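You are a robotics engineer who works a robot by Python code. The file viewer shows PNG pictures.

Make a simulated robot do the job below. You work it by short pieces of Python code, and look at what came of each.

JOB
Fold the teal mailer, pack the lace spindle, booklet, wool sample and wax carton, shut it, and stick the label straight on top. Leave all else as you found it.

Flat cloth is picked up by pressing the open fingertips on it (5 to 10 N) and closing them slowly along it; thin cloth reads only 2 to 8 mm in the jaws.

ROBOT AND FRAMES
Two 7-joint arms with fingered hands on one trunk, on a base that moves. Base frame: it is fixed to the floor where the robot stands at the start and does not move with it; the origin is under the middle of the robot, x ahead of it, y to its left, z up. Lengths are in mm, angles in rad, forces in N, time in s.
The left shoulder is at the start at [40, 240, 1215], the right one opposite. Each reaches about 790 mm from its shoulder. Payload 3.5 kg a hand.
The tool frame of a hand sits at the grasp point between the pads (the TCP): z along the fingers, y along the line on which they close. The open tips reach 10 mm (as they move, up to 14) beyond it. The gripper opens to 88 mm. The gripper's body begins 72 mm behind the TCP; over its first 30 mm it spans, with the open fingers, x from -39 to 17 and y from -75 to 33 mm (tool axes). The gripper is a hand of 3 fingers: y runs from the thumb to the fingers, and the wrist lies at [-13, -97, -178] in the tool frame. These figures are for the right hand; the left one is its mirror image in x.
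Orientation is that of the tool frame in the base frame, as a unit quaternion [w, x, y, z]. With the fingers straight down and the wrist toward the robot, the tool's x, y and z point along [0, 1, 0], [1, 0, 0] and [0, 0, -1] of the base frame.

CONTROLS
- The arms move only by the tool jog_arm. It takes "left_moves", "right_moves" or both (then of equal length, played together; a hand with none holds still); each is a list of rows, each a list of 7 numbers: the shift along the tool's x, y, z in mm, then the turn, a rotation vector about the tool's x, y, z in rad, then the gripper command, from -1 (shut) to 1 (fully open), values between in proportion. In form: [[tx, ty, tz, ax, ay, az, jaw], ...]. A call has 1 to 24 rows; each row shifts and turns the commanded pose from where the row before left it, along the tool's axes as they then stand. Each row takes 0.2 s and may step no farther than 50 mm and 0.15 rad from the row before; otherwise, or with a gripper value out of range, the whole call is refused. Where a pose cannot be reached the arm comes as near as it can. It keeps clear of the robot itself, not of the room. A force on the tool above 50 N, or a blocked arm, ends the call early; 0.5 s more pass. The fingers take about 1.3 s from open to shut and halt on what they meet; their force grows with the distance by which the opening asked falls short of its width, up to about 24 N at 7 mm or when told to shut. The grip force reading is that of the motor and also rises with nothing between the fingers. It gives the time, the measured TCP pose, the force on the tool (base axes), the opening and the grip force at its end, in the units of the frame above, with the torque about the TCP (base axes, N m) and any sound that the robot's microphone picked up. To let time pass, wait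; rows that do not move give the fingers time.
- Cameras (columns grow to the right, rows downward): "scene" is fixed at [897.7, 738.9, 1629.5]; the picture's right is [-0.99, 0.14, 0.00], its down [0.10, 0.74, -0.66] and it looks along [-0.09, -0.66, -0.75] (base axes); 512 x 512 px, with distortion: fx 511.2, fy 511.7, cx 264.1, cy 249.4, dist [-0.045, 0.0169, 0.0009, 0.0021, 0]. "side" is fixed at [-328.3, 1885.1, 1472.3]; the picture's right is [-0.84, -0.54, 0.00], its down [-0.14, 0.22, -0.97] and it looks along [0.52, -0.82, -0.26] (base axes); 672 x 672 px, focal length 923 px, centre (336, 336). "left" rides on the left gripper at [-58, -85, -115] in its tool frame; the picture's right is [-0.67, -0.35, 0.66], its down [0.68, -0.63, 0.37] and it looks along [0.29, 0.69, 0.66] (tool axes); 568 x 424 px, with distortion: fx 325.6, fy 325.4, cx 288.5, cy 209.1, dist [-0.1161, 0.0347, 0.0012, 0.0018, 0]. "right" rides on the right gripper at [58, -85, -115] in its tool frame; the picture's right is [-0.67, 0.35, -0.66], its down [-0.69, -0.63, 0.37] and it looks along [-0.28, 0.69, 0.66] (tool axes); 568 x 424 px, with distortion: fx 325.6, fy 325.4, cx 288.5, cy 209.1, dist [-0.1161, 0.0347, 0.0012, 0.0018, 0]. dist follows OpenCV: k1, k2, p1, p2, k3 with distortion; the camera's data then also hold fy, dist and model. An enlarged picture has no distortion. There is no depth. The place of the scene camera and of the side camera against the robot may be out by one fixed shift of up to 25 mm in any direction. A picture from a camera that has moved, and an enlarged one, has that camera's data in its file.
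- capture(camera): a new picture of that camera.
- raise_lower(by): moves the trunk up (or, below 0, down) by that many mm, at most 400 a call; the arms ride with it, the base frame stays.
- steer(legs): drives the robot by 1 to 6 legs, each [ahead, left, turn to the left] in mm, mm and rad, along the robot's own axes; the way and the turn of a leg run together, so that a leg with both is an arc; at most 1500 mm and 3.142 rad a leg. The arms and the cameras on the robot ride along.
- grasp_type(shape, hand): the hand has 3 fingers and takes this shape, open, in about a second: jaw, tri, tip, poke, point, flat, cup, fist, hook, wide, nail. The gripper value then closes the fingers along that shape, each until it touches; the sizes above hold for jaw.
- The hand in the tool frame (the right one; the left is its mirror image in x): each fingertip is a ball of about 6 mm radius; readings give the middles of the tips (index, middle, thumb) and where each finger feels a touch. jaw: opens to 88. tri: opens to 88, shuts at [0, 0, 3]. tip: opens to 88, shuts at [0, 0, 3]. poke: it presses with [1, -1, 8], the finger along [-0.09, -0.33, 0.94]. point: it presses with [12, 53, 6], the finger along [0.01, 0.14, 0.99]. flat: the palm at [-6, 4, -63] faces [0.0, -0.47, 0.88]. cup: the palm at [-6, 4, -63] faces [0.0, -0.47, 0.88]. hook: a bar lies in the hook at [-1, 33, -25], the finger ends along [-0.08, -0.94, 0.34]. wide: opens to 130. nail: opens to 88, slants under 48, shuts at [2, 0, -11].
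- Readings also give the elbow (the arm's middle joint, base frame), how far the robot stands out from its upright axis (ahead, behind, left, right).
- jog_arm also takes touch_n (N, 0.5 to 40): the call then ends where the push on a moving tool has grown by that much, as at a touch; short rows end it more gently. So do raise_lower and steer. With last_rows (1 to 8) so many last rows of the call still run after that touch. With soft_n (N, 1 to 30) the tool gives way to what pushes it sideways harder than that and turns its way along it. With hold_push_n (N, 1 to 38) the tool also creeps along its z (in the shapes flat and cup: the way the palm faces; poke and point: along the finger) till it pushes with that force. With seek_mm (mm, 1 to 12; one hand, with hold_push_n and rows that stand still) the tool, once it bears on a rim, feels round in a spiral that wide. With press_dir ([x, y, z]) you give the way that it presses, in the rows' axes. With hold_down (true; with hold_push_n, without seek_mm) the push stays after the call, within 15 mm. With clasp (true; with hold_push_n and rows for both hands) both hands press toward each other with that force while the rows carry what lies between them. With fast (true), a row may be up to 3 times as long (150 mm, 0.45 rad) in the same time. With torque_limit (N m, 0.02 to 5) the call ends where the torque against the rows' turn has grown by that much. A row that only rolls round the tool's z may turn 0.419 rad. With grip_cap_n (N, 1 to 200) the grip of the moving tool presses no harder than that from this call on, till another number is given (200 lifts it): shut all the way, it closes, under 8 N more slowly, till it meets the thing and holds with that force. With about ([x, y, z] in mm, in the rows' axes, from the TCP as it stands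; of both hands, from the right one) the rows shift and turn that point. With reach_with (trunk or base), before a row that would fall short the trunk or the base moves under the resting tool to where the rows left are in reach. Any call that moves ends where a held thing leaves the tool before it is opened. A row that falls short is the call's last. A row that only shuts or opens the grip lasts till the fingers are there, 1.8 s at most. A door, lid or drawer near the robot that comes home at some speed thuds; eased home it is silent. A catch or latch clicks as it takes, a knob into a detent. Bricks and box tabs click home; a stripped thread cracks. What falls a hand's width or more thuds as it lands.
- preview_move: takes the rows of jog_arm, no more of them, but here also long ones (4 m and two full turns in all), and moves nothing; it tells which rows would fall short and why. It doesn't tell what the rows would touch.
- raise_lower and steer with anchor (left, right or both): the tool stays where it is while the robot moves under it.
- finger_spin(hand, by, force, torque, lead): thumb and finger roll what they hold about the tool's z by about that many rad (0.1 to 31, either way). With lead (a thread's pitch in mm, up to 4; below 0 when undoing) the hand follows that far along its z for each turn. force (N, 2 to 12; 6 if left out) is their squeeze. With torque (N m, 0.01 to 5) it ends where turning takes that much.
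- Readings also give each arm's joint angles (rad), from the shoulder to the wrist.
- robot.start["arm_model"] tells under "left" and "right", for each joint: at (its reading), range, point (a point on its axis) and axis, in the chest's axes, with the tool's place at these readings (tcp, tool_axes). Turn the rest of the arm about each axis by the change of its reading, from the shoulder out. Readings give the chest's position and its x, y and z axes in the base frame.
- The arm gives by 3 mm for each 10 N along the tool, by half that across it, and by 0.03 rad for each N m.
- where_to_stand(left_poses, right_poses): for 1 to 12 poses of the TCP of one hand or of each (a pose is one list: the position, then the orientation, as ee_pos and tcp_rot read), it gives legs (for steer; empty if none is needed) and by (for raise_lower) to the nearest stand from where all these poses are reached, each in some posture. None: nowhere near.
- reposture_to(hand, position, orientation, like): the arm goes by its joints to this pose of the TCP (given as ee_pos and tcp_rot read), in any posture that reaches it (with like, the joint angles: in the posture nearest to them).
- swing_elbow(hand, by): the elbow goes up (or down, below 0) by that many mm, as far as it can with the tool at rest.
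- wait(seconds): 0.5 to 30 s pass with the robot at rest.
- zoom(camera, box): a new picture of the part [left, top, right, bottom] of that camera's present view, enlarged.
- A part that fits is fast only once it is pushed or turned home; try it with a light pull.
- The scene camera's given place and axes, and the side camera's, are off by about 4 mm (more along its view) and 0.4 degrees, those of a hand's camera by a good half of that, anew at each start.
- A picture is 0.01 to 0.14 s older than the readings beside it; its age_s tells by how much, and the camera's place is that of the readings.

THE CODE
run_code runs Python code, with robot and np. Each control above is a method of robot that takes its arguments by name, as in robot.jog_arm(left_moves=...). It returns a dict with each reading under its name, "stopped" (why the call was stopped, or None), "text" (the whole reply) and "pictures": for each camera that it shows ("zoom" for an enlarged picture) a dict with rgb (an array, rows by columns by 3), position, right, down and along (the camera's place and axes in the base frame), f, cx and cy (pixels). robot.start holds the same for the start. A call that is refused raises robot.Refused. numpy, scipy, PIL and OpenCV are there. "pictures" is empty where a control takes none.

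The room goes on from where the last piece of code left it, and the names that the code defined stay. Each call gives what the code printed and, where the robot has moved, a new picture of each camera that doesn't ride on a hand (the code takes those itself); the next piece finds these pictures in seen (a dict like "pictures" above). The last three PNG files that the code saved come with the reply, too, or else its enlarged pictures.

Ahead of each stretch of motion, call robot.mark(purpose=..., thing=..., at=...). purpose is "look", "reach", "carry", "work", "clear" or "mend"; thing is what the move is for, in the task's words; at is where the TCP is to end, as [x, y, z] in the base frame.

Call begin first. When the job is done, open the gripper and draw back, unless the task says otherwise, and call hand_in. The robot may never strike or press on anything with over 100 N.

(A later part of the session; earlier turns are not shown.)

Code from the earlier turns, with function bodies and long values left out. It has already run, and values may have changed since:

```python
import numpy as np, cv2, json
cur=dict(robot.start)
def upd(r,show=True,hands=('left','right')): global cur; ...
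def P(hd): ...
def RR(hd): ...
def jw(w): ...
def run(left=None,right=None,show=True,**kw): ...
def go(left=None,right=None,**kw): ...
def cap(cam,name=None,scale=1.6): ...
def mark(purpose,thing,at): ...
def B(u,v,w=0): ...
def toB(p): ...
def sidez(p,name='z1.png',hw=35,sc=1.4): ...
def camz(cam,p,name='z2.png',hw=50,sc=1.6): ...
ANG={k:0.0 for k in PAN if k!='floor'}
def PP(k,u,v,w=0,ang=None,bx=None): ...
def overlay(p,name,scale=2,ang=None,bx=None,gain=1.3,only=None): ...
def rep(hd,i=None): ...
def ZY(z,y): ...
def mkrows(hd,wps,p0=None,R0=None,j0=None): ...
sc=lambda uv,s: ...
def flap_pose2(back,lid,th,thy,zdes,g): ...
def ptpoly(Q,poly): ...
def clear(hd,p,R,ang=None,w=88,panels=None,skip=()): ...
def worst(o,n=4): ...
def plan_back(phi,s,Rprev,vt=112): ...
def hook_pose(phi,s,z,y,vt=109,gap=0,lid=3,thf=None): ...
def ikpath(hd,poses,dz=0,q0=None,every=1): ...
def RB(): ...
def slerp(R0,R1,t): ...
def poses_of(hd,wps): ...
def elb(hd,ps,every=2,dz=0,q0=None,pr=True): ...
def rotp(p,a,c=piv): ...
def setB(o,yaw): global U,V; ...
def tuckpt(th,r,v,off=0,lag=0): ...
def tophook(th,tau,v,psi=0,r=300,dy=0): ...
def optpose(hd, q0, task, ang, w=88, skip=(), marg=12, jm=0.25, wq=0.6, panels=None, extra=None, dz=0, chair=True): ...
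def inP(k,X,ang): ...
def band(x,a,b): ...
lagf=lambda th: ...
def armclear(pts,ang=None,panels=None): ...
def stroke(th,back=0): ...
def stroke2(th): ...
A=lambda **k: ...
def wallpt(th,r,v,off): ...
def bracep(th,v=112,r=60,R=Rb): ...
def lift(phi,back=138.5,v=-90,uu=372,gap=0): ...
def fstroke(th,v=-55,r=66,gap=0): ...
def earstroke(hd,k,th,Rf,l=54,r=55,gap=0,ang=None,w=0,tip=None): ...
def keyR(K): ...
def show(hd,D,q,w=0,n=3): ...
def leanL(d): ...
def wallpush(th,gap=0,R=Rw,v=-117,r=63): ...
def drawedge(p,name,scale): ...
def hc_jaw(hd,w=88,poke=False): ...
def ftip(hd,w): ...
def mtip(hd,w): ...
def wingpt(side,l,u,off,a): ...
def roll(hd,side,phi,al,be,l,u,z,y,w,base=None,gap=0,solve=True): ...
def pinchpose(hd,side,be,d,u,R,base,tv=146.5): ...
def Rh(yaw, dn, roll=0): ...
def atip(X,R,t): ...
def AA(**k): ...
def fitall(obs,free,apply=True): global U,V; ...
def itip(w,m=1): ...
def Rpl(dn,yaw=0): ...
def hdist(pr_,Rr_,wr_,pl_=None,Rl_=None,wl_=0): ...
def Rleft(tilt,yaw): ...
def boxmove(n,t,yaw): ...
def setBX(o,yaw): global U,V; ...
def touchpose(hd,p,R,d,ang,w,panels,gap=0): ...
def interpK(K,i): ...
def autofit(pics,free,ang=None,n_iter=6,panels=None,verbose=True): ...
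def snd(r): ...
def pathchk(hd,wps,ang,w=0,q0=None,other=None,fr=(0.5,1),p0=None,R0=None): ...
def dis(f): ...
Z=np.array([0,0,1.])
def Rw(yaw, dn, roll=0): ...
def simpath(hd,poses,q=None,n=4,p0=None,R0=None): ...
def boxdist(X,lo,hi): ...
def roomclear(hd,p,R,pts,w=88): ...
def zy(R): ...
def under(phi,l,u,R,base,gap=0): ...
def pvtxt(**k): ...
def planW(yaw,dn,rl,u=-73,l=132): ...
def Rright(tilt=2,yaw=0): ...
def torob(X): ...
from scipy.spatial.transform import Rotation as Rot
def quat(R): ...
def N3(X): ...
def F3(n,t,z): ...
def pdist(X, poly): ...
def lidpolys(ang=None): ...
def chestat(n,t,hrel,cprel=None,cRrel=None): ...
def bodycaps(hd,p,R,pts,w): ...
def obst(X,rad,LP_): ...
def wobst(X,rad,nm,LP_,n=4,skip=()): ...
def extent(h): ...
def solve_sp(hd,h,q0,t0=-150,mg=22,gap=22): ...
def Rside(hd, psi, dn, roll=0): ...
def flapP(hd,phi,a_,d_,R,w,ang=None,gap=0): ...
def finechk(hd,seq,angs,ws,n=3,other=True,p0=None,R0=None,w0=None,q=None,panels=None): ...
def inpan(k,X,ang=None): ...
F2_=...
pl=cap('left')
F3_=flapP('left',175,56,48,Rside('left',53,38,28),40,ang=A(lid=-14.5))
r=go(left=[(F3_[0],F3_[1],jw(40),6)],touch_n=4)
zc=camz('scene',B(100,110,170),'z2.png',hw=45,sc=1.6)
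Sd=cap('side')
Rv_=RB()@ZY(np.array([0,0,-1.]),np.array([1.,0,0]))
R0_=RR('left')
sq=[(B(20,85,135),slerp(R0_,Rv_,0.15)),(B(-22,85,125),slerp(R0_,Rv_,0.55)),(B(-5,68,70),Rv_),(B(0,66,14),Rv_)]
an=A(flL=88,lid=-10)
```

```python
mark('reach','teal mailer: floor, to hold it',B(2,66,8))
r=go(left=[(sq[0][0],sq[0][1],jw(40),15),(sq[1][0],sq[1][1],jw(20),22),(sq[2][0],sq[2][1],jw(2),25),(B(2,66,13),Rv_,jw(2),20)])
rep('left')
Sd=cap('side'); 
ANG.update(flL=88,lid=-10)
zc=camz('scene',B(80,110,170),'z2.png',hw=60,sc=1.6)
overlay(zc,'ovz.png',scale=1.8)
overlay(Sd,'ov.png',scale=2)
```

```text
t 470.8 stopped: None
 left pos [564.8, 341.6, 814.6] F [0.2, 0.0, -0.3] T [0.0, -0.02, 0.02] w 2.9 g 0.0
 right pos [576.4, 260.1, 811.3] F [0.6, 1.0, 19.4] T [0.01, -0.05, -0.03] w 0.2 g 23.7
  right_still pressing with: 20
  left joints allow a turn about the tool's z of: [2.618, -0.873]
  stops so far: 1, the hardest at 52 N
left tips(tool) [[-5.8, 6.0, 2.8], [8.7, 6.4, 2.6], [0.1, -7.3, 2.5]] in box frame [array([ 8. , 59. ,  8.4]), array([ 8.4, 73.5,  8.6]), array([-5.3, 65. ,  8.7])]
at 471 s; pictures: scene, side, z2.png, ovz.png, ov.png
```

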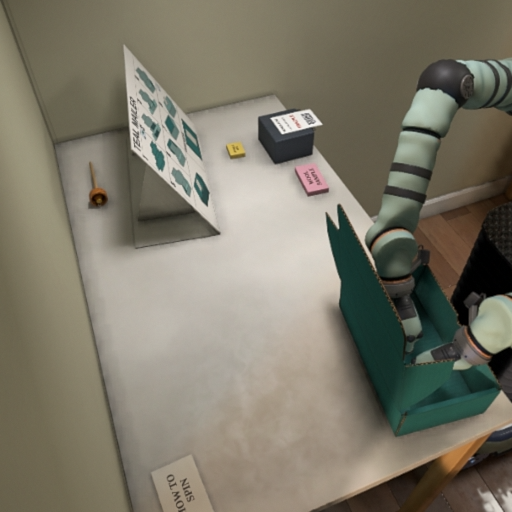

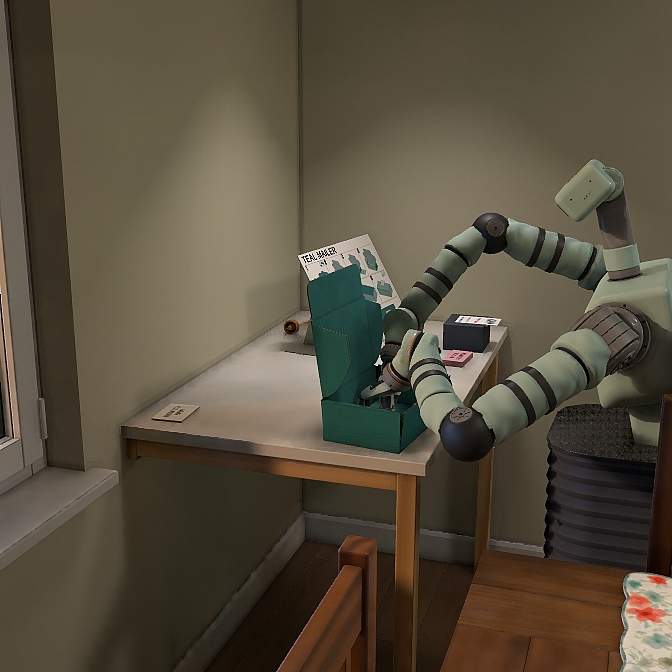

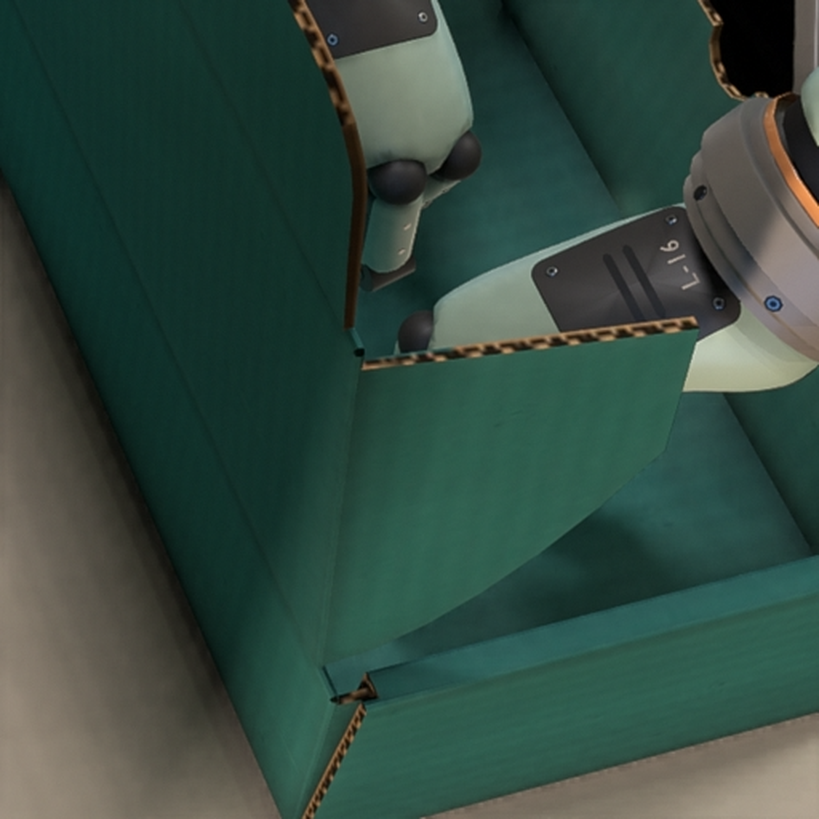

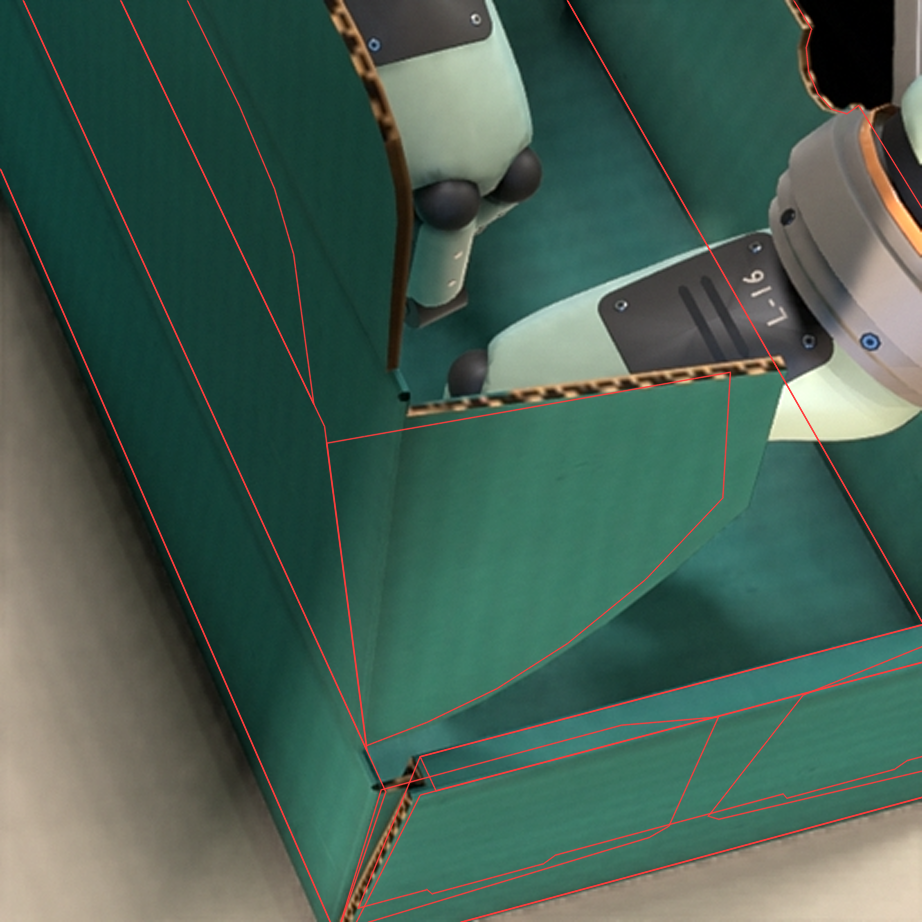

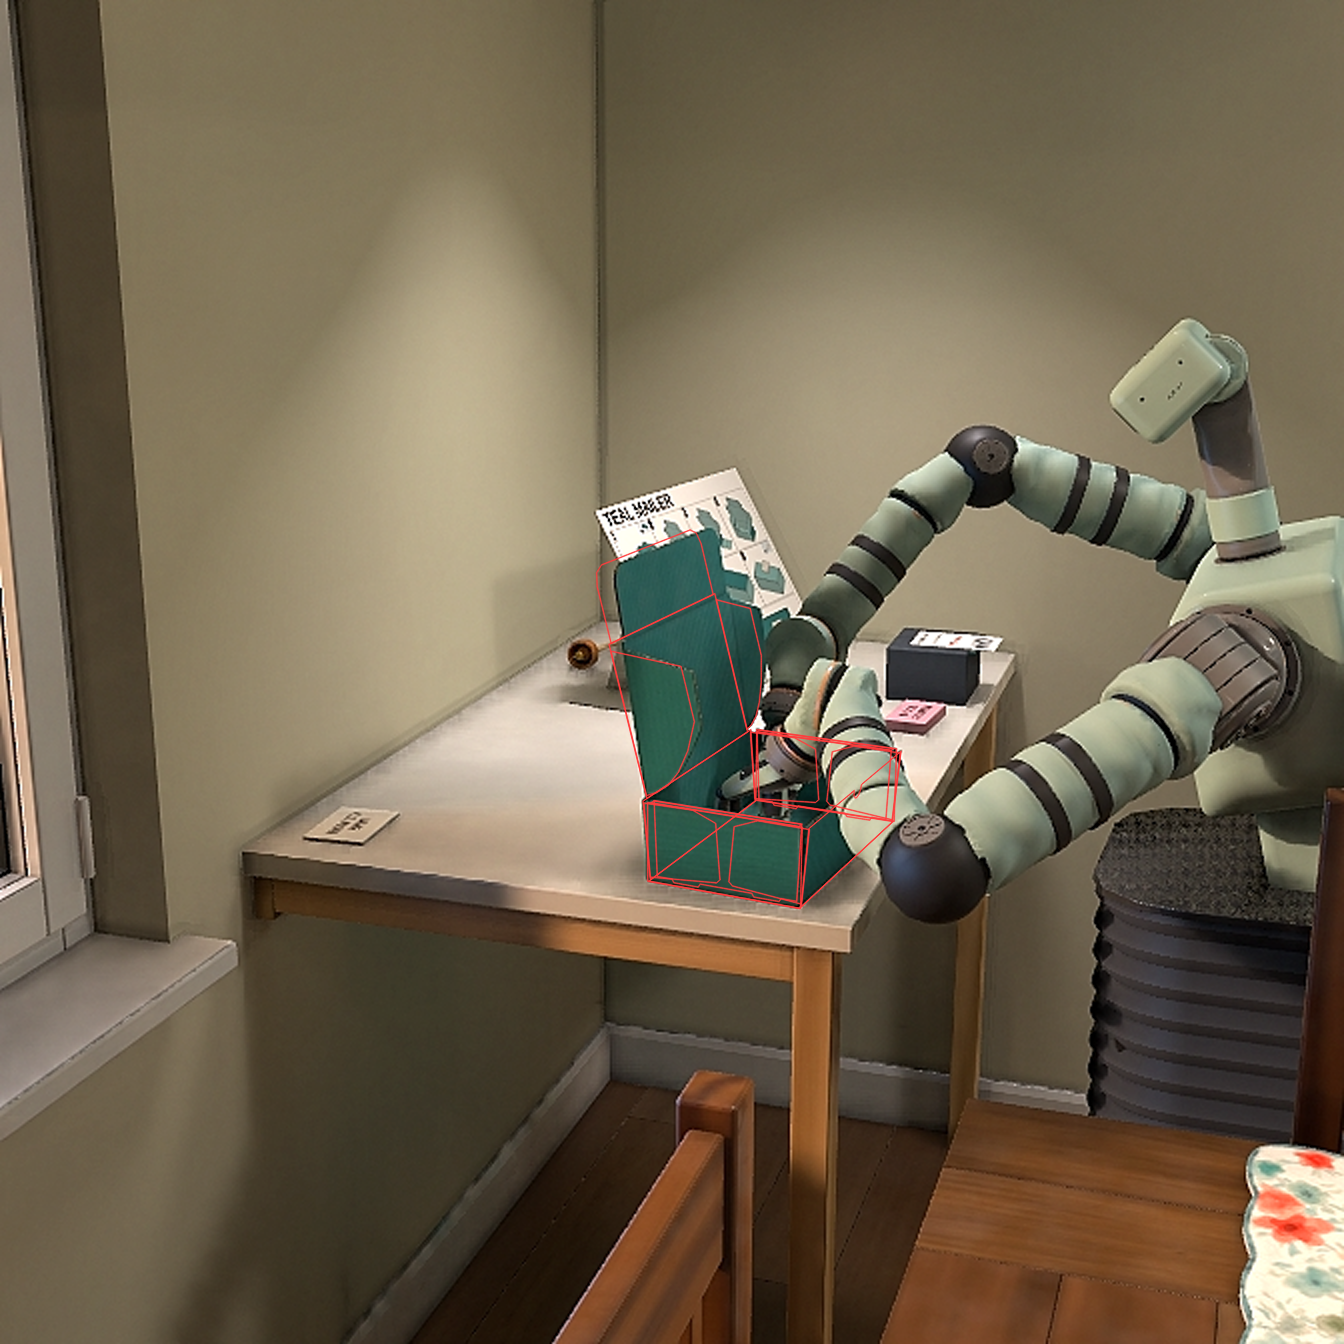

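```python
obs=[(zc,sc((697,322),1.6),'flL',(292,201,-1.5)),(zc,sc((666,451),1.6),'flL',(236,201,-3)),(zc,sc((364,365),1.6),'flL',(318,127,-1.5)),(zc,sc((358,352),1.6),'lid',(325,127,-1.5)),(Sd,sc((623,651),2),'lid',(325,127,-1.5))]
fitall(obs,['lid','flL'],True)
KFR=[(2,56,57,95,36,6,88,-4),(25,54,54,92,36,10,88,6),(55,54,50,88,36,14,80,4),(88,56,48,83,37,18,60,-1),(120,57,47,76,38,22,40,-6),(142,56,47,68,38,25,40,-9),(160,56,47,58,38,28,40,-13),(177,56,48,53,38,28,40,-17)]
FR=[flapP('right',k[0],k[1],k[2],Rside('right',*k[3:6]),k[6],ang=A(lid=k[7])) for k in KFR]
pR=P('right'); RR0=RR('right')
s0=[(pR+Z*100,RR0),(B(0,-130,135),slerp(RR0,FR[0][1],0.2)),(B(25,-235,150),slerp(RR0,FR[0][1],0.6)),(FR[0][0]+FR[0][1]@np.array([0,7,-52.])+B(0,-8,-10)-B(0,0,0),FR[0][1]),(FR[0][0]+FR[0][1]@np.array([0,9,-12.]),FR[0][1])]
seq=s0+[(o[0],o[1]) for o in FR]
finechk('right',seq,[dict(ANG)]*5+[o[2] for o in FR],[0,30,80,88,88]+[o[3] for o in FR],n=4)
print(pvtxt(right=[(p,R,0,49) for p,R in s0]))
```

```text
{'lid': np.float64(5.4), 'flL': np.float64(0.9)}
fit [570.9 277.  803.4] 7.18 nt [622.5 123.1] {'front': 85.2, 'back': 84.9, 'lid': -4.6, 'efL': 90.0, 'ebL': 90.0, 'flL': 88.9, 'sL': 90.0, 'tL': 90.0, 'iL': 90.0, 'efR': 90.0, 'ebR': 90.0, 'flR': 2.2, 'sR': 90.0, 'tR': 90.0, 'iR': 90.0} res [0.6 1.2 1.2 0.8 8.2]
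[  3. -17. 108.] e 0.0 [ 2.49  0.34 -2.41  1.37  0.28  0.67  1.57] [('t3/floor', 23.9), ('i3/floor', 23.9), ('m3/floor', 24.0)] [('wrist/lid', 36.8)] [('m1/p1', 22.4)]
[  -0. -130.  135.] e 0.0 [ 2.52  0.76 -2.45  1.73  0.38  0.56  1.53] [('t3/tR', 36.1), ('t3/iR', 36.1), ('t3/sR', 38.7)] [('wrist/lid', 50.3)] [('i1/cam', 57.1)]
[  25. -235.  150.] e 0.0 [ 2.46  1.17 -2.53  1.86  0.6   0.52  1.62] [('m2/flR', 23.8), ('m3/flR', 24.8), ('m1/flR', 28.5)] [('wrist/flR', 65.4)] [('i3/cam', 137.6)]
[  68. -242.  156.] e 0.0 [ 2.1   1.37 -2.08  1.93  1.24  0.1   1.6 ] [('i3/flR', 11.7), ('m3/flR', 14.4), ('i2/flR', 17.4)] [('wrist/flR', 134.9)] [('i3/cam', 236.5)]
[  67. -201.  142.] e 0.0 [ 1.69  1.31 -1.55  1.93  1.07 -0.2   1.81] [('i3/flR', 8.8), ('i2/flR', 10.0), ('m3/flR', 14.1)] [('wrist/flR', 104.4)] [('t3/cam', 206.2)]
[  57. -193.  135.] e 0.0 [ 1.59  1.3  -1.44  1.97  0.97 -0.27  1.9 ] [('i2/flR', 0.1), ('i3/flR', 0.6), ('i1/flR', 3.1)] [('wrist/flR', 102.4)] [('t3/cam', 194.5)]
[  26. -188.  132.] e 0.0 [ 1.38  1.31 -1.21  2.12  0.74 -0.43  2.1 ] [('i3/flR', 0.0), ('i2/flR', 2.6), ('i1/flR', 4.3)] [('wrist/flR', 97.0)] [('t3/cam', 177.8)]
[  11. -171.  131.] e 0.0 [ 1.28  1.24 -1.11  2.2   0.61 -0.61  2.23] [('i3/flR', -0.1), ('m3/flR', 7.1), ('i2/flR', 9.2)] [('wrist/flR', 95.8)] [('t3/cam', 156.6)]
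[  12. -144.  137.] e 0.0 [ 1.3   1.13 -1.09  2.21  0.57 -0.81  2.32] [('i3/flR', -0.3), ('m3/flR', 8.1), ('i2/flR', 11.4)] [('wrist/flR', 100.0)] [('t3/cam', 132.3)]
[  29. -113.  142.] e 0.0 [ 1.34  0.98 -1.09  2.15  0.56 -1.03  2.38] [('i3/flR', -0.3), ('m3/flR', 4.8), ('i2/flR', 7.8)] [('wrist/sR', 92.9)] [('t3/cam', 118.7)]
[ 43. -93. 139.] e 0.0 [ 1.35  0.85 -1.09  2.1   0.52 -1.23  2.47] [('i3/flR', -0.2), ('m3/flR', 1.4), ('i2/flR', 6.5)] [('wrist/sR', 72.8)] [('cam/cam', 109.8)]
[ 59. -80. 136.] e 0.0 [ 1.35  0.72 -1.09  2.03  0.5  -1.47  2.56] [('m3/flR', 0.1), ('i3/flR', 0.3), ('m2/flR', 5.3)] [('wrist/sR', 57.6)] [('cam/cam', 80.3)]
[ 74. -72. 132.] e 0.0 [ 1.36  0.63 -1.08  1.94  0.49 -1.56  2.61] [('m3/flR', -0.2), ('i3/flR', 2.1), ('m3/lid', 2.3)] [('wrist/sR', 50.6)] [('cam/cam', 66.7)]
17 rows: every row is in reach
at 471 s; pictures: scene, side
```

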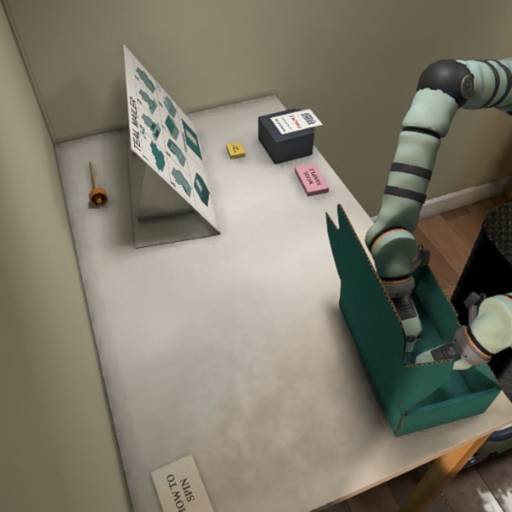

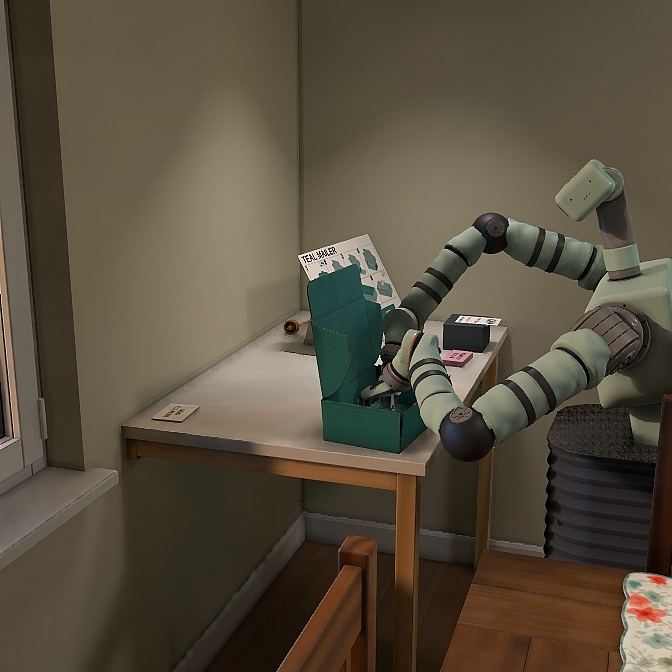

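```python
def longrows(hd,seq):
    p0,R0=P(hd),RR(hd); rows=[]
    for p,R in seq:
        rows.append(list(map(float,np.r_[R0.T@(p-p0),Rot.from_matrix(R0.T@R).as_rotvec(),0])))
        p0,R0=p,R
    return rows
def pvl(hd,seq):
    t=robot.preview_move(**{hd+'_moves':longrows(hd,seq)})['text'].split('\n')[0]; print(t[:400]); return t
t=pvl('right',seq)
if 'every row' in t:
    mark('work','teal mailer: hold the floor',B(2,66,8))
    r=run(left=[[0,0,0,0,0,0,-1.0]]*7,hold_push_n=25,hold_down=True)
    mark('reach','teal mailer: right lid flap',s0[4][0])
    rows=mkrows('right',[(s0[0][0]+B(0,-12,0)-B(0,0,0),s0[0][1],-1,35),(s0[1][0],s0[1][1],jw(30),40),(s0[2][0],s0[2][1],1,40),(s0[3][0],s0[3][1],1,30)],p0=pR-Z*7)
    r=run(right=rows); rep('right')
    print(cur['right_joint angles'])
    pr=cap('right'); overlay(pr,'ovr.png',scale=2)
```

```text
every row is in reach
t 472.4 stopped: None
 left pos [566.3, 340.2, 810.8] F [8.9, -1.6, 23.1] T [-0.12, -0.04, 0.02] w 0.0 g 23.9
 right pos [576.3, 259.9, 811.3] F [-0.7, 3.6, 20.5] T [0.04, -0.04, 0.0] w 0.2 g 24.1
  left_mean force: [3.96, -0.91, 17.94]
  left_still pressing with: 25
  left_touch: [[-4.3, -0.5, 3.8], None, None]
  right_mean force: [0.58, 3.0, 19.54]
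  right_still pressing with: 20
  left joints allow a turn about the tool's z of: [2.793, -0.873]
  stops so far: 1, the hardest at 52 N
t 477.0 stopped: None
 left pos [566.6, 340.5, 810.6] F [4.6, 0.7, 24.3] T [-0.11, -0.03, 0.01] w 0.0 g 23.7
 right pos [665.9, 48.7, 959.2] F [-0.1, -0.1, 0.2] T [-0.01, -0.01, -0.02] w 80.8 g 0.0
  left_still pressing with: 25
  right joints allow a turn about the tool's z of: [0.349, -6.283]
  stops so far: 1, the hardest at 52 N
right tips(tool) [[5.8, 48.5, 2.3], [-8.3, 49.8, 3.4], [0.3, -49.6, 0.7]] in box frame [array([ 112.5, -226.2,  163.1]), array([ 115.9, -233.3,  151.2]), array([  16.7, -244.8,  151.5])]
[2.03, 1.398, -1.958, 1.953, 0.778, 0.003, 2.086]
at 477 s; pictures: scene, side, ovr.png
```

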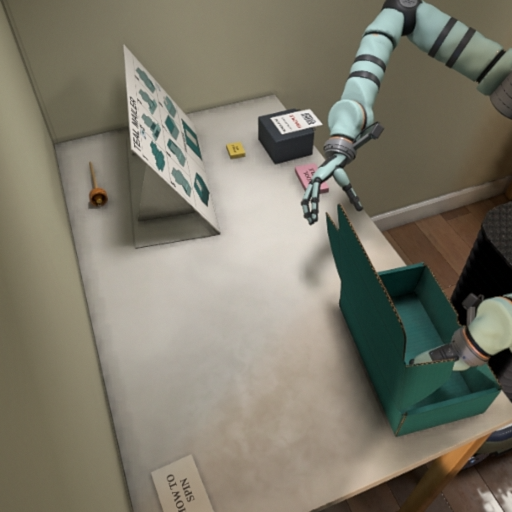

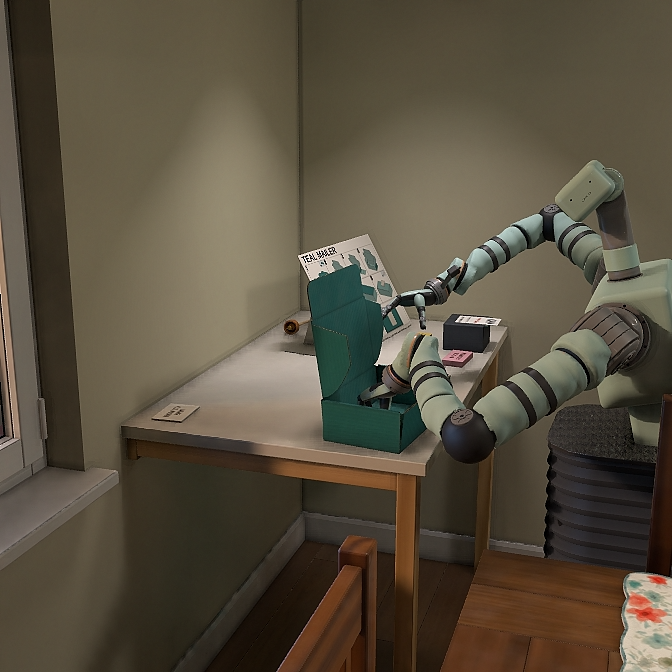

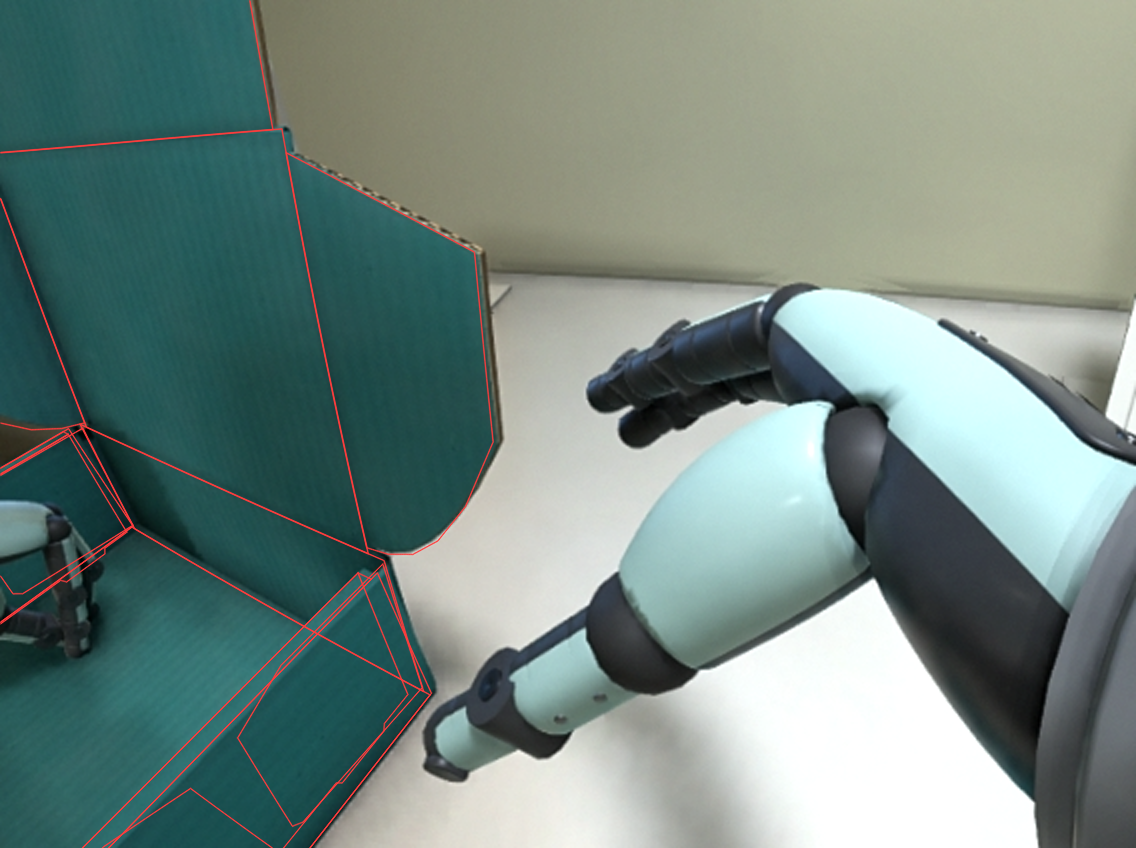

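```python
t=pvl('right',[s0[4]]+[(o[0],o[1]) for o in FR])
mark('work','teal mailer: right lid flap',FR[7][0])
r=go(right=[(s0[4][0],s0[4][1],1,20)]+[(o[0],o[1],jw(o[3]),13) for o in FR[:5]])
rep('right'); snd(r)
ANG.update(flR=118,lid=-5)
pr=cap('right'); overlay(pr,'ovr.png',scale=2)
Sd=cap('side'); overlay(Sd,'ov.png',scale=2)
```

```text
every row is in reach
t 483.0 stopped: None
 left pos [566.5, 340.5, 810.6] F [3.9, 4.7, 24.5] T [-0.07, -0.03, 0.01] w 0.0 g 23.3
 right pos [615.6, 162.4, 948.2] F [2.3, -9.2, 5.0] T [0.11, -0.1, -0.11] w 41.3 g 10.2
  left_still pressing with: 25
  right_touch: [[4.4, 23.5, 3.3], [-9.6, 24.1, 3.1], [6.1, -15.7, -78.1]]
  right joints allow a turn about the tool's z of: [0.698, -5.76]
  stops so far: 1, the hardest at 52 N
right tips(tool) [[5.7, 27.1, 2.9], [-8.9, 29.4, 3.0], [0.2, -24.4, 1.5]] in box frame [array([  55.2, -113.6,  155.3]), array([  60.7, -122.9,  145.1]), array([   7. , -117.8,  136.8])]
SOUND: []
at 483 s; pictures: scene, side, ovr.png, ov.png
```

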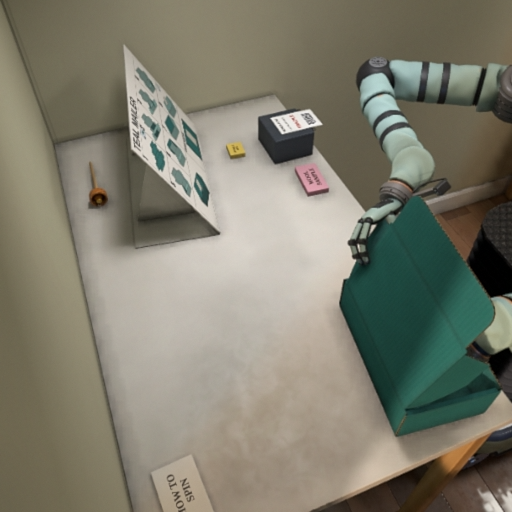

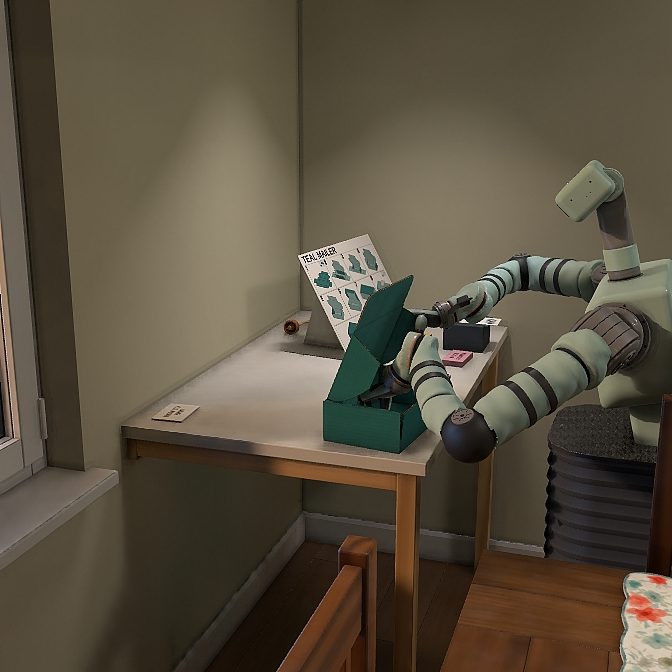

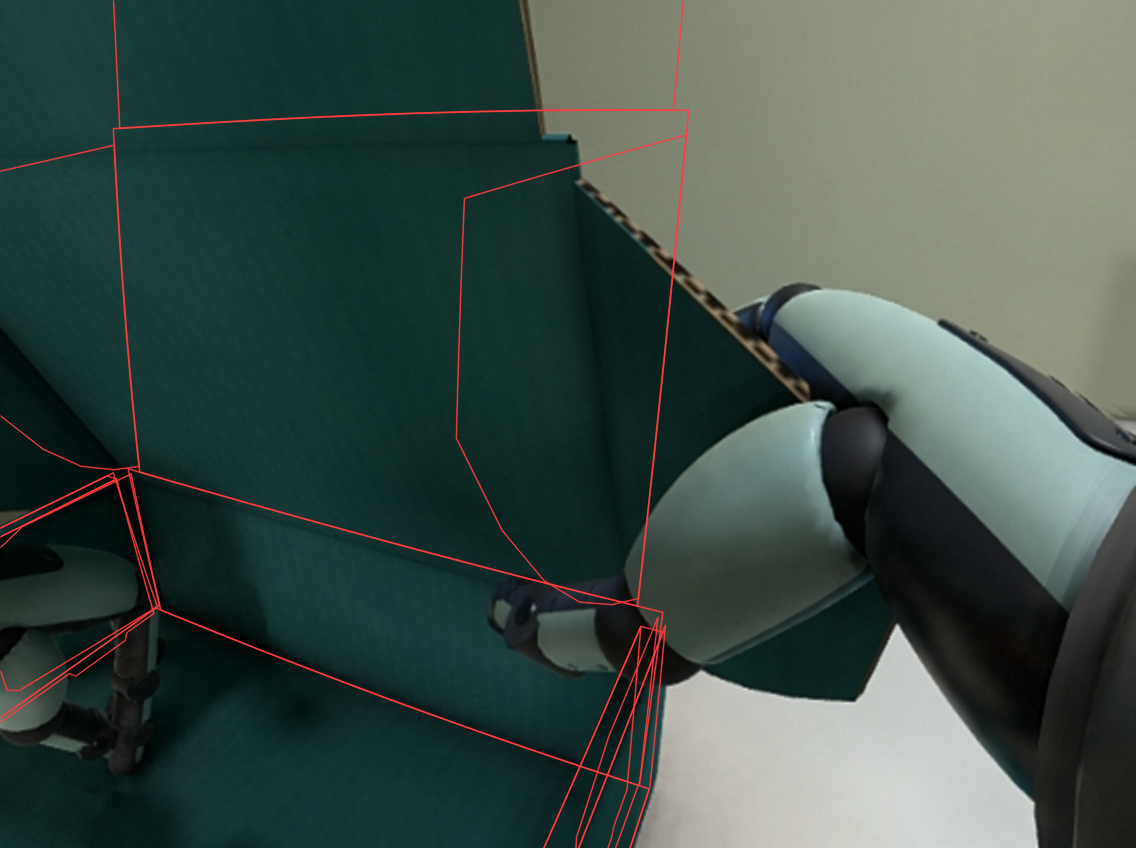

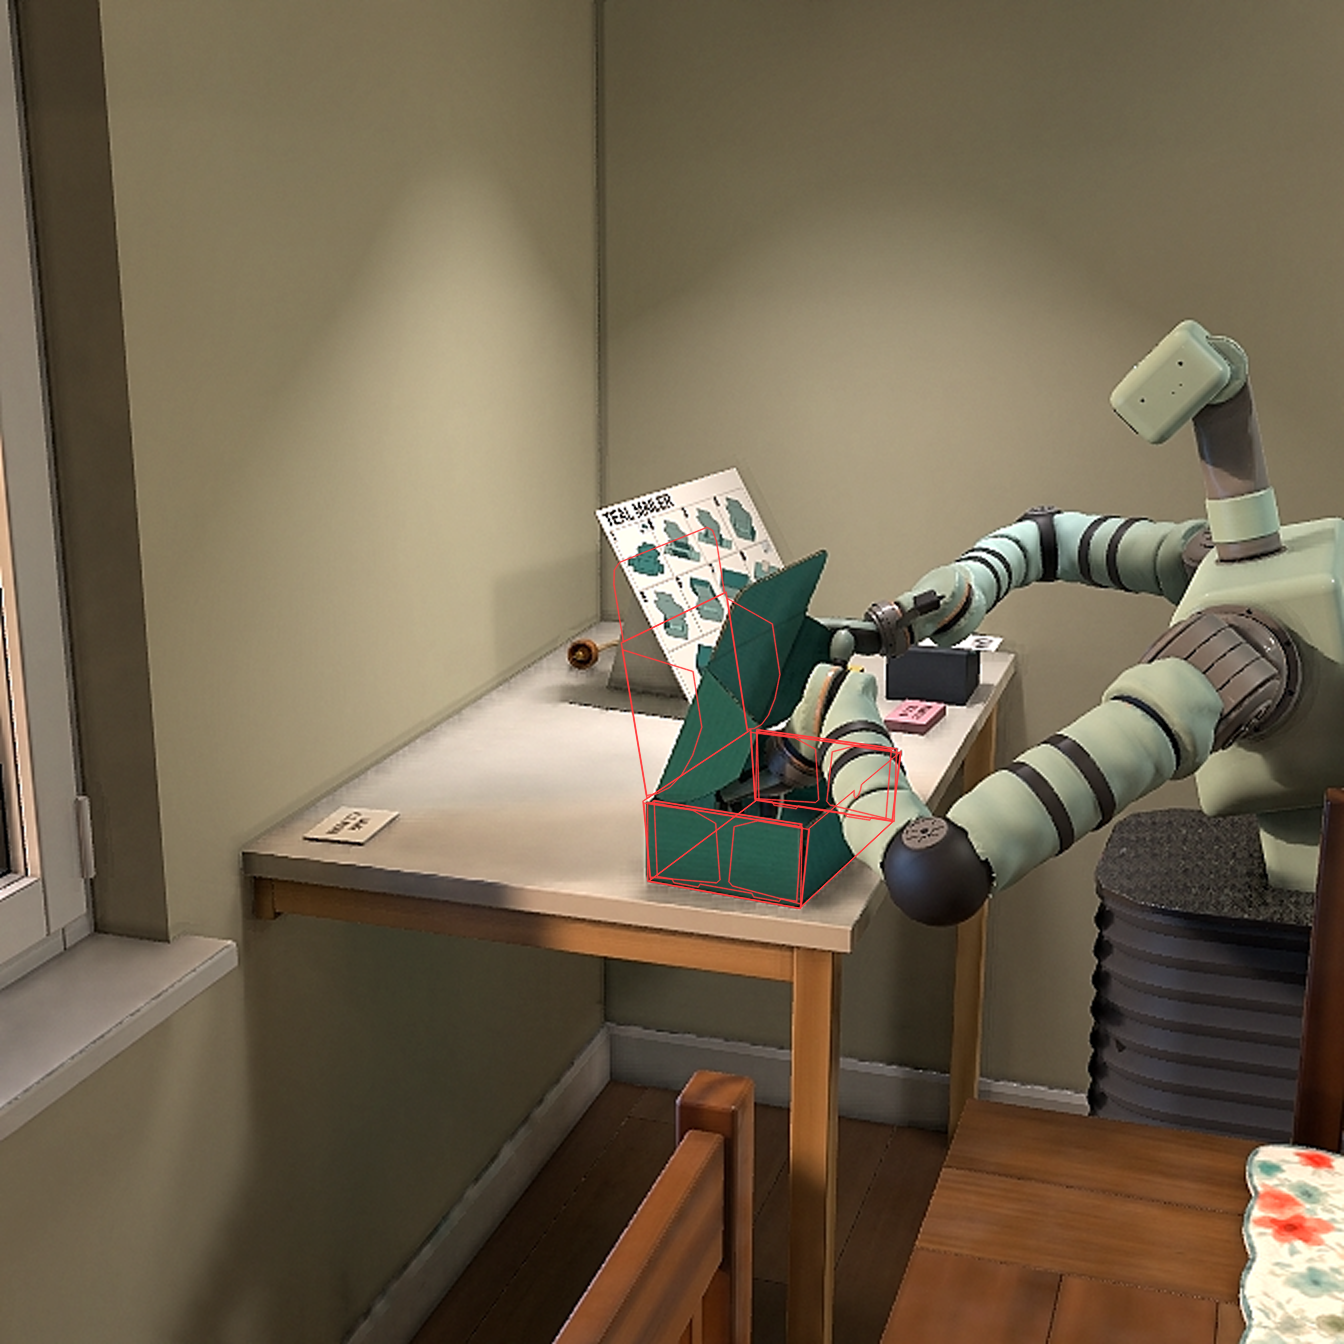

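```python
obs=[(pr,sc((576,141),2),'lid',(325,-127,-1.5)),(pr,sc((580,180),2),'flR',(318,-127,-1.5)),(pr,sc((857,699),2),'flR',(236,-201,0)),(Sd,sc((707,667),2),'lid',(325,127,-1.5))]
ANG.update(lid=30,flR=35)
fitall(obs,['lid','flR'],True)
overlay(pr,'ovr.png',scale=2)
zc=camz('scene',B(40,-140,170),'z2.png',hw=55,sc=1.6); overlay(zc,'ovz.png',scale=1.8)
for t in cur['right_fingertips']:
    X=P('right')+RR('right')@np.array(t)
    print('flap',(inpan('flR',X)-np.array([165,-127,0])).round(1),'lid',(inpan('lid',X)-np.array([165,-127,0])).round(1))
print(worst(clear('right',P('right'),RR('right'),ANG,w=41),6))
print(worst(clear('left',P('left'),RR('left'),ANG,w=0,panels=['lid','tuck','flL']),3))
print((RB().T@RR('right')).round(2), cur['right_joint angles'])
zs=sidez(B(50,130,110),'z1.png',hw=45,sc=1.4)
```

```text
{'lid': np.float64(-1.1), 'flR': np.float64(-1.9)}
fit [570.9 277.  803.4] 7.18 nt [622.5 123.1] {'front': 85.2, 'back': 84.9, 'lid': 28.9, 'efL': 90.0, 'ebL': 90.0, 'flL': 88.9, 'sL': 90.0, 'tL': 90.0, 'iL': 90.0, 'efR': 90.0, 'ebR': 90.0, 'flR': 33.1, 'sR': 90.0, 'tR': 90.0, 'iR': 90.0} res [2.6 2.4 2.1 2.6]
flap [80.9 10.7  6.7] lid [80.9 13.4 -0.4]
flap [69.4  3.4  0.9] lid [69.4  4.1 -1.4]
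flap [ 83.5 -21.1  47.6] lid [83.5  9.2 51.1]
[('m3/flR', -7.2), ('m3/lid', -7.2), ('i3/lid', -6.9), ('i2/lid', -1.2), ('i2/flR', -1.1), ('i3/flR', -1.1)]
[('ring/flL', 18.5), ('p2/flL', 30.3), ('m1/flL', 40.5)]
[[-0.22  0.96  0.19]
 [ 0.64 -0.01  0.77]
 [ 0.74  0.3  -0.61]] [1.492, 1.044, -1.255, 2.171, 0.501, -0.993, 2.545]
at 483 s; pictures: z2.png, ovz.png, z1.png
```

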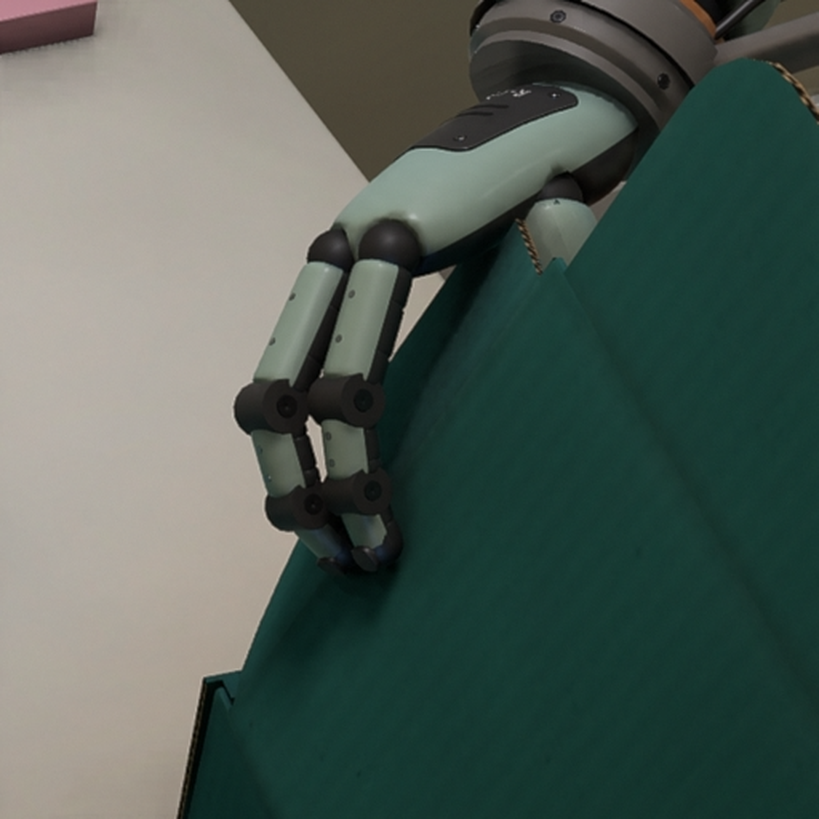

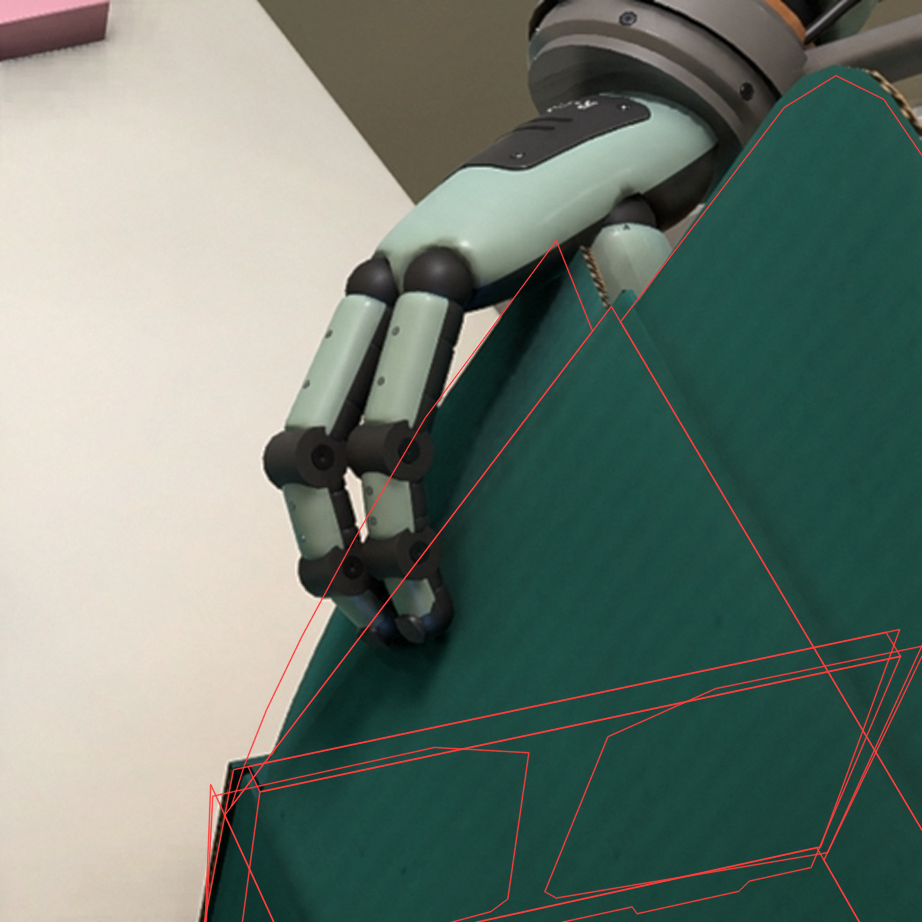

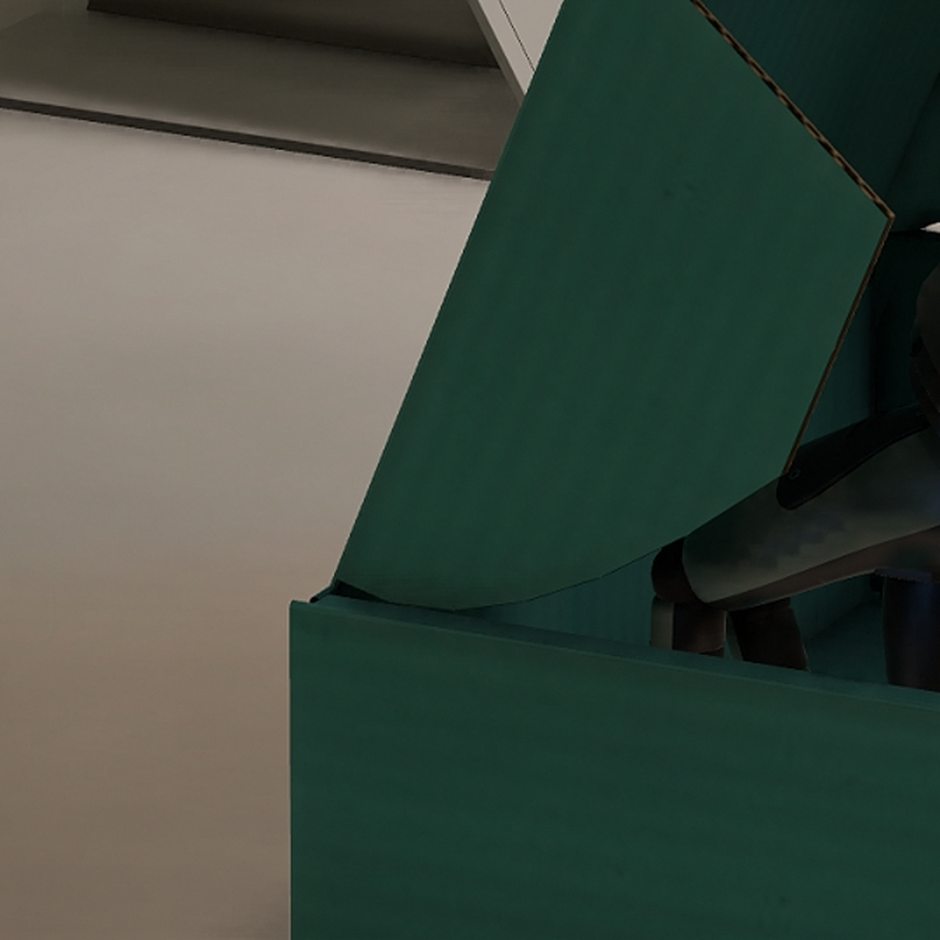

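```python
def flapframe(k,an):
    o=PP(k,0,0,0,ang=an); s=1 if k=='flL' else -1
    ea=PP(k,1,0,0,ang=an)-o; ed=(PP(k,0,s,0,ang=an)-o); no=-(PP(k,0,0,1,ang=an)-o)
    return ea,ed,no
def flappinch(k,lid,phi,lag,pitch,a_=88,d_=50):
    an=A(lid=lid); an[k]=phi; an2=dict(an); an2[k]=phi-lag; s=1 if k=='flL' else -1
    ea,ed,no=flapframe(k,an2)
    z=-ed*np.cos(np.radians(pitch))-ea*np.sin(np.radians(pitch))
    R=ZY(z,no)
    X=PP(k,165+a_,s*(127+d_),-1.5,ang=an)
    return X-R@np.array([0,0,2.5]),R,an
ANG.update(lid=30,flR=36,back=87)
G0=flappinch('flR',17,22,0,35,a_=86,d_=48)
print(toB(G0[0]).round(), (RB().T@G0[1]).round(2))
finechk('right',[(G0[0],G0[1])],[G0[2]],[60],w0=41)
mark('mend','teal mailer: right lid flap',G0[0])
r=go(right=[(G0[0],G0[1],jw(58),12)])
r=robot.wait(seconds=0.5); upd(r)
rep('right')
ANG.update(lid=17,flR=22)
pr=cap('right'); overlay(pr,'ovr.png',scale=2)
zc=camz('scene',B(40,-140,170),'z2.png',hw=55,sc=1.6); overlay(zc,'ovz.png',scale=1.8)
```

```text
[  47. -173.  162.] [[ 0.01  0.9   0.44]
 [ 0.53 -0.37  0.76]
 [ 0.85  0.22 -0.48]]
[  47. -173.  162.] e 0.0 [ 1.36  1.07 -1.12  2.27  0.52 -1.38  2.91] [('p1/flR', -9.2), ('i3/flR', -6.7), ('m3/flR', -3.7)] [('wrist/flR', 49.8)] [('t3/cam', 135.6)]
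t 484.7 stopped: None
 left pos [566.4, 340.5, 810.5] F [4.7, 0.7, 24.8] T [-0.08, -0.03, -0.01] w 0.0 g 24.2
 right pos [638.4, 114.0, 962.8] F [-0.5, 0.2, -0.9] T [0.02, 0.03, -0.03] w 56.4 g 0.1
  left_still pressing with: 25
  right joints allow a turn about the tool's z of: [1.047, -1.222]
  stops so far: 1, the hardest at 52 N
t 485.2 stopped: None
 left pos [566.4, 340.5, 810.5] F [4.9, 0.3, 24.2] T [-0.09, -0.03, 0.02] w 0.0 g 23.5
 right pos [638.3, 114.5, 962.7] F [-0.2, 0.3, -0.9] T [0.0, 0.0, 0.0] w 57.4 g 0.1
  left_mean force: [4.66, 0.42, 24.48]
  left_still pressing with: 25
  right_mean force: [0.13, 0.19, -0.2]
  stops so far: 1, the hardest at 52 N
right tips(tool) [[5.6, 34.9, 3.0], [-10.8, 34.9, 4.4], [-0.1, -36.0, 2.3]] in box frame [array([  79.4, -177.2,  170.3]), array([  79.8, -185. ,  155.8]), array([  15.1, -154.7,  150.1])]
at 485 s; pictures: scene, side, ovr.png, z2.png, ovz.png
```

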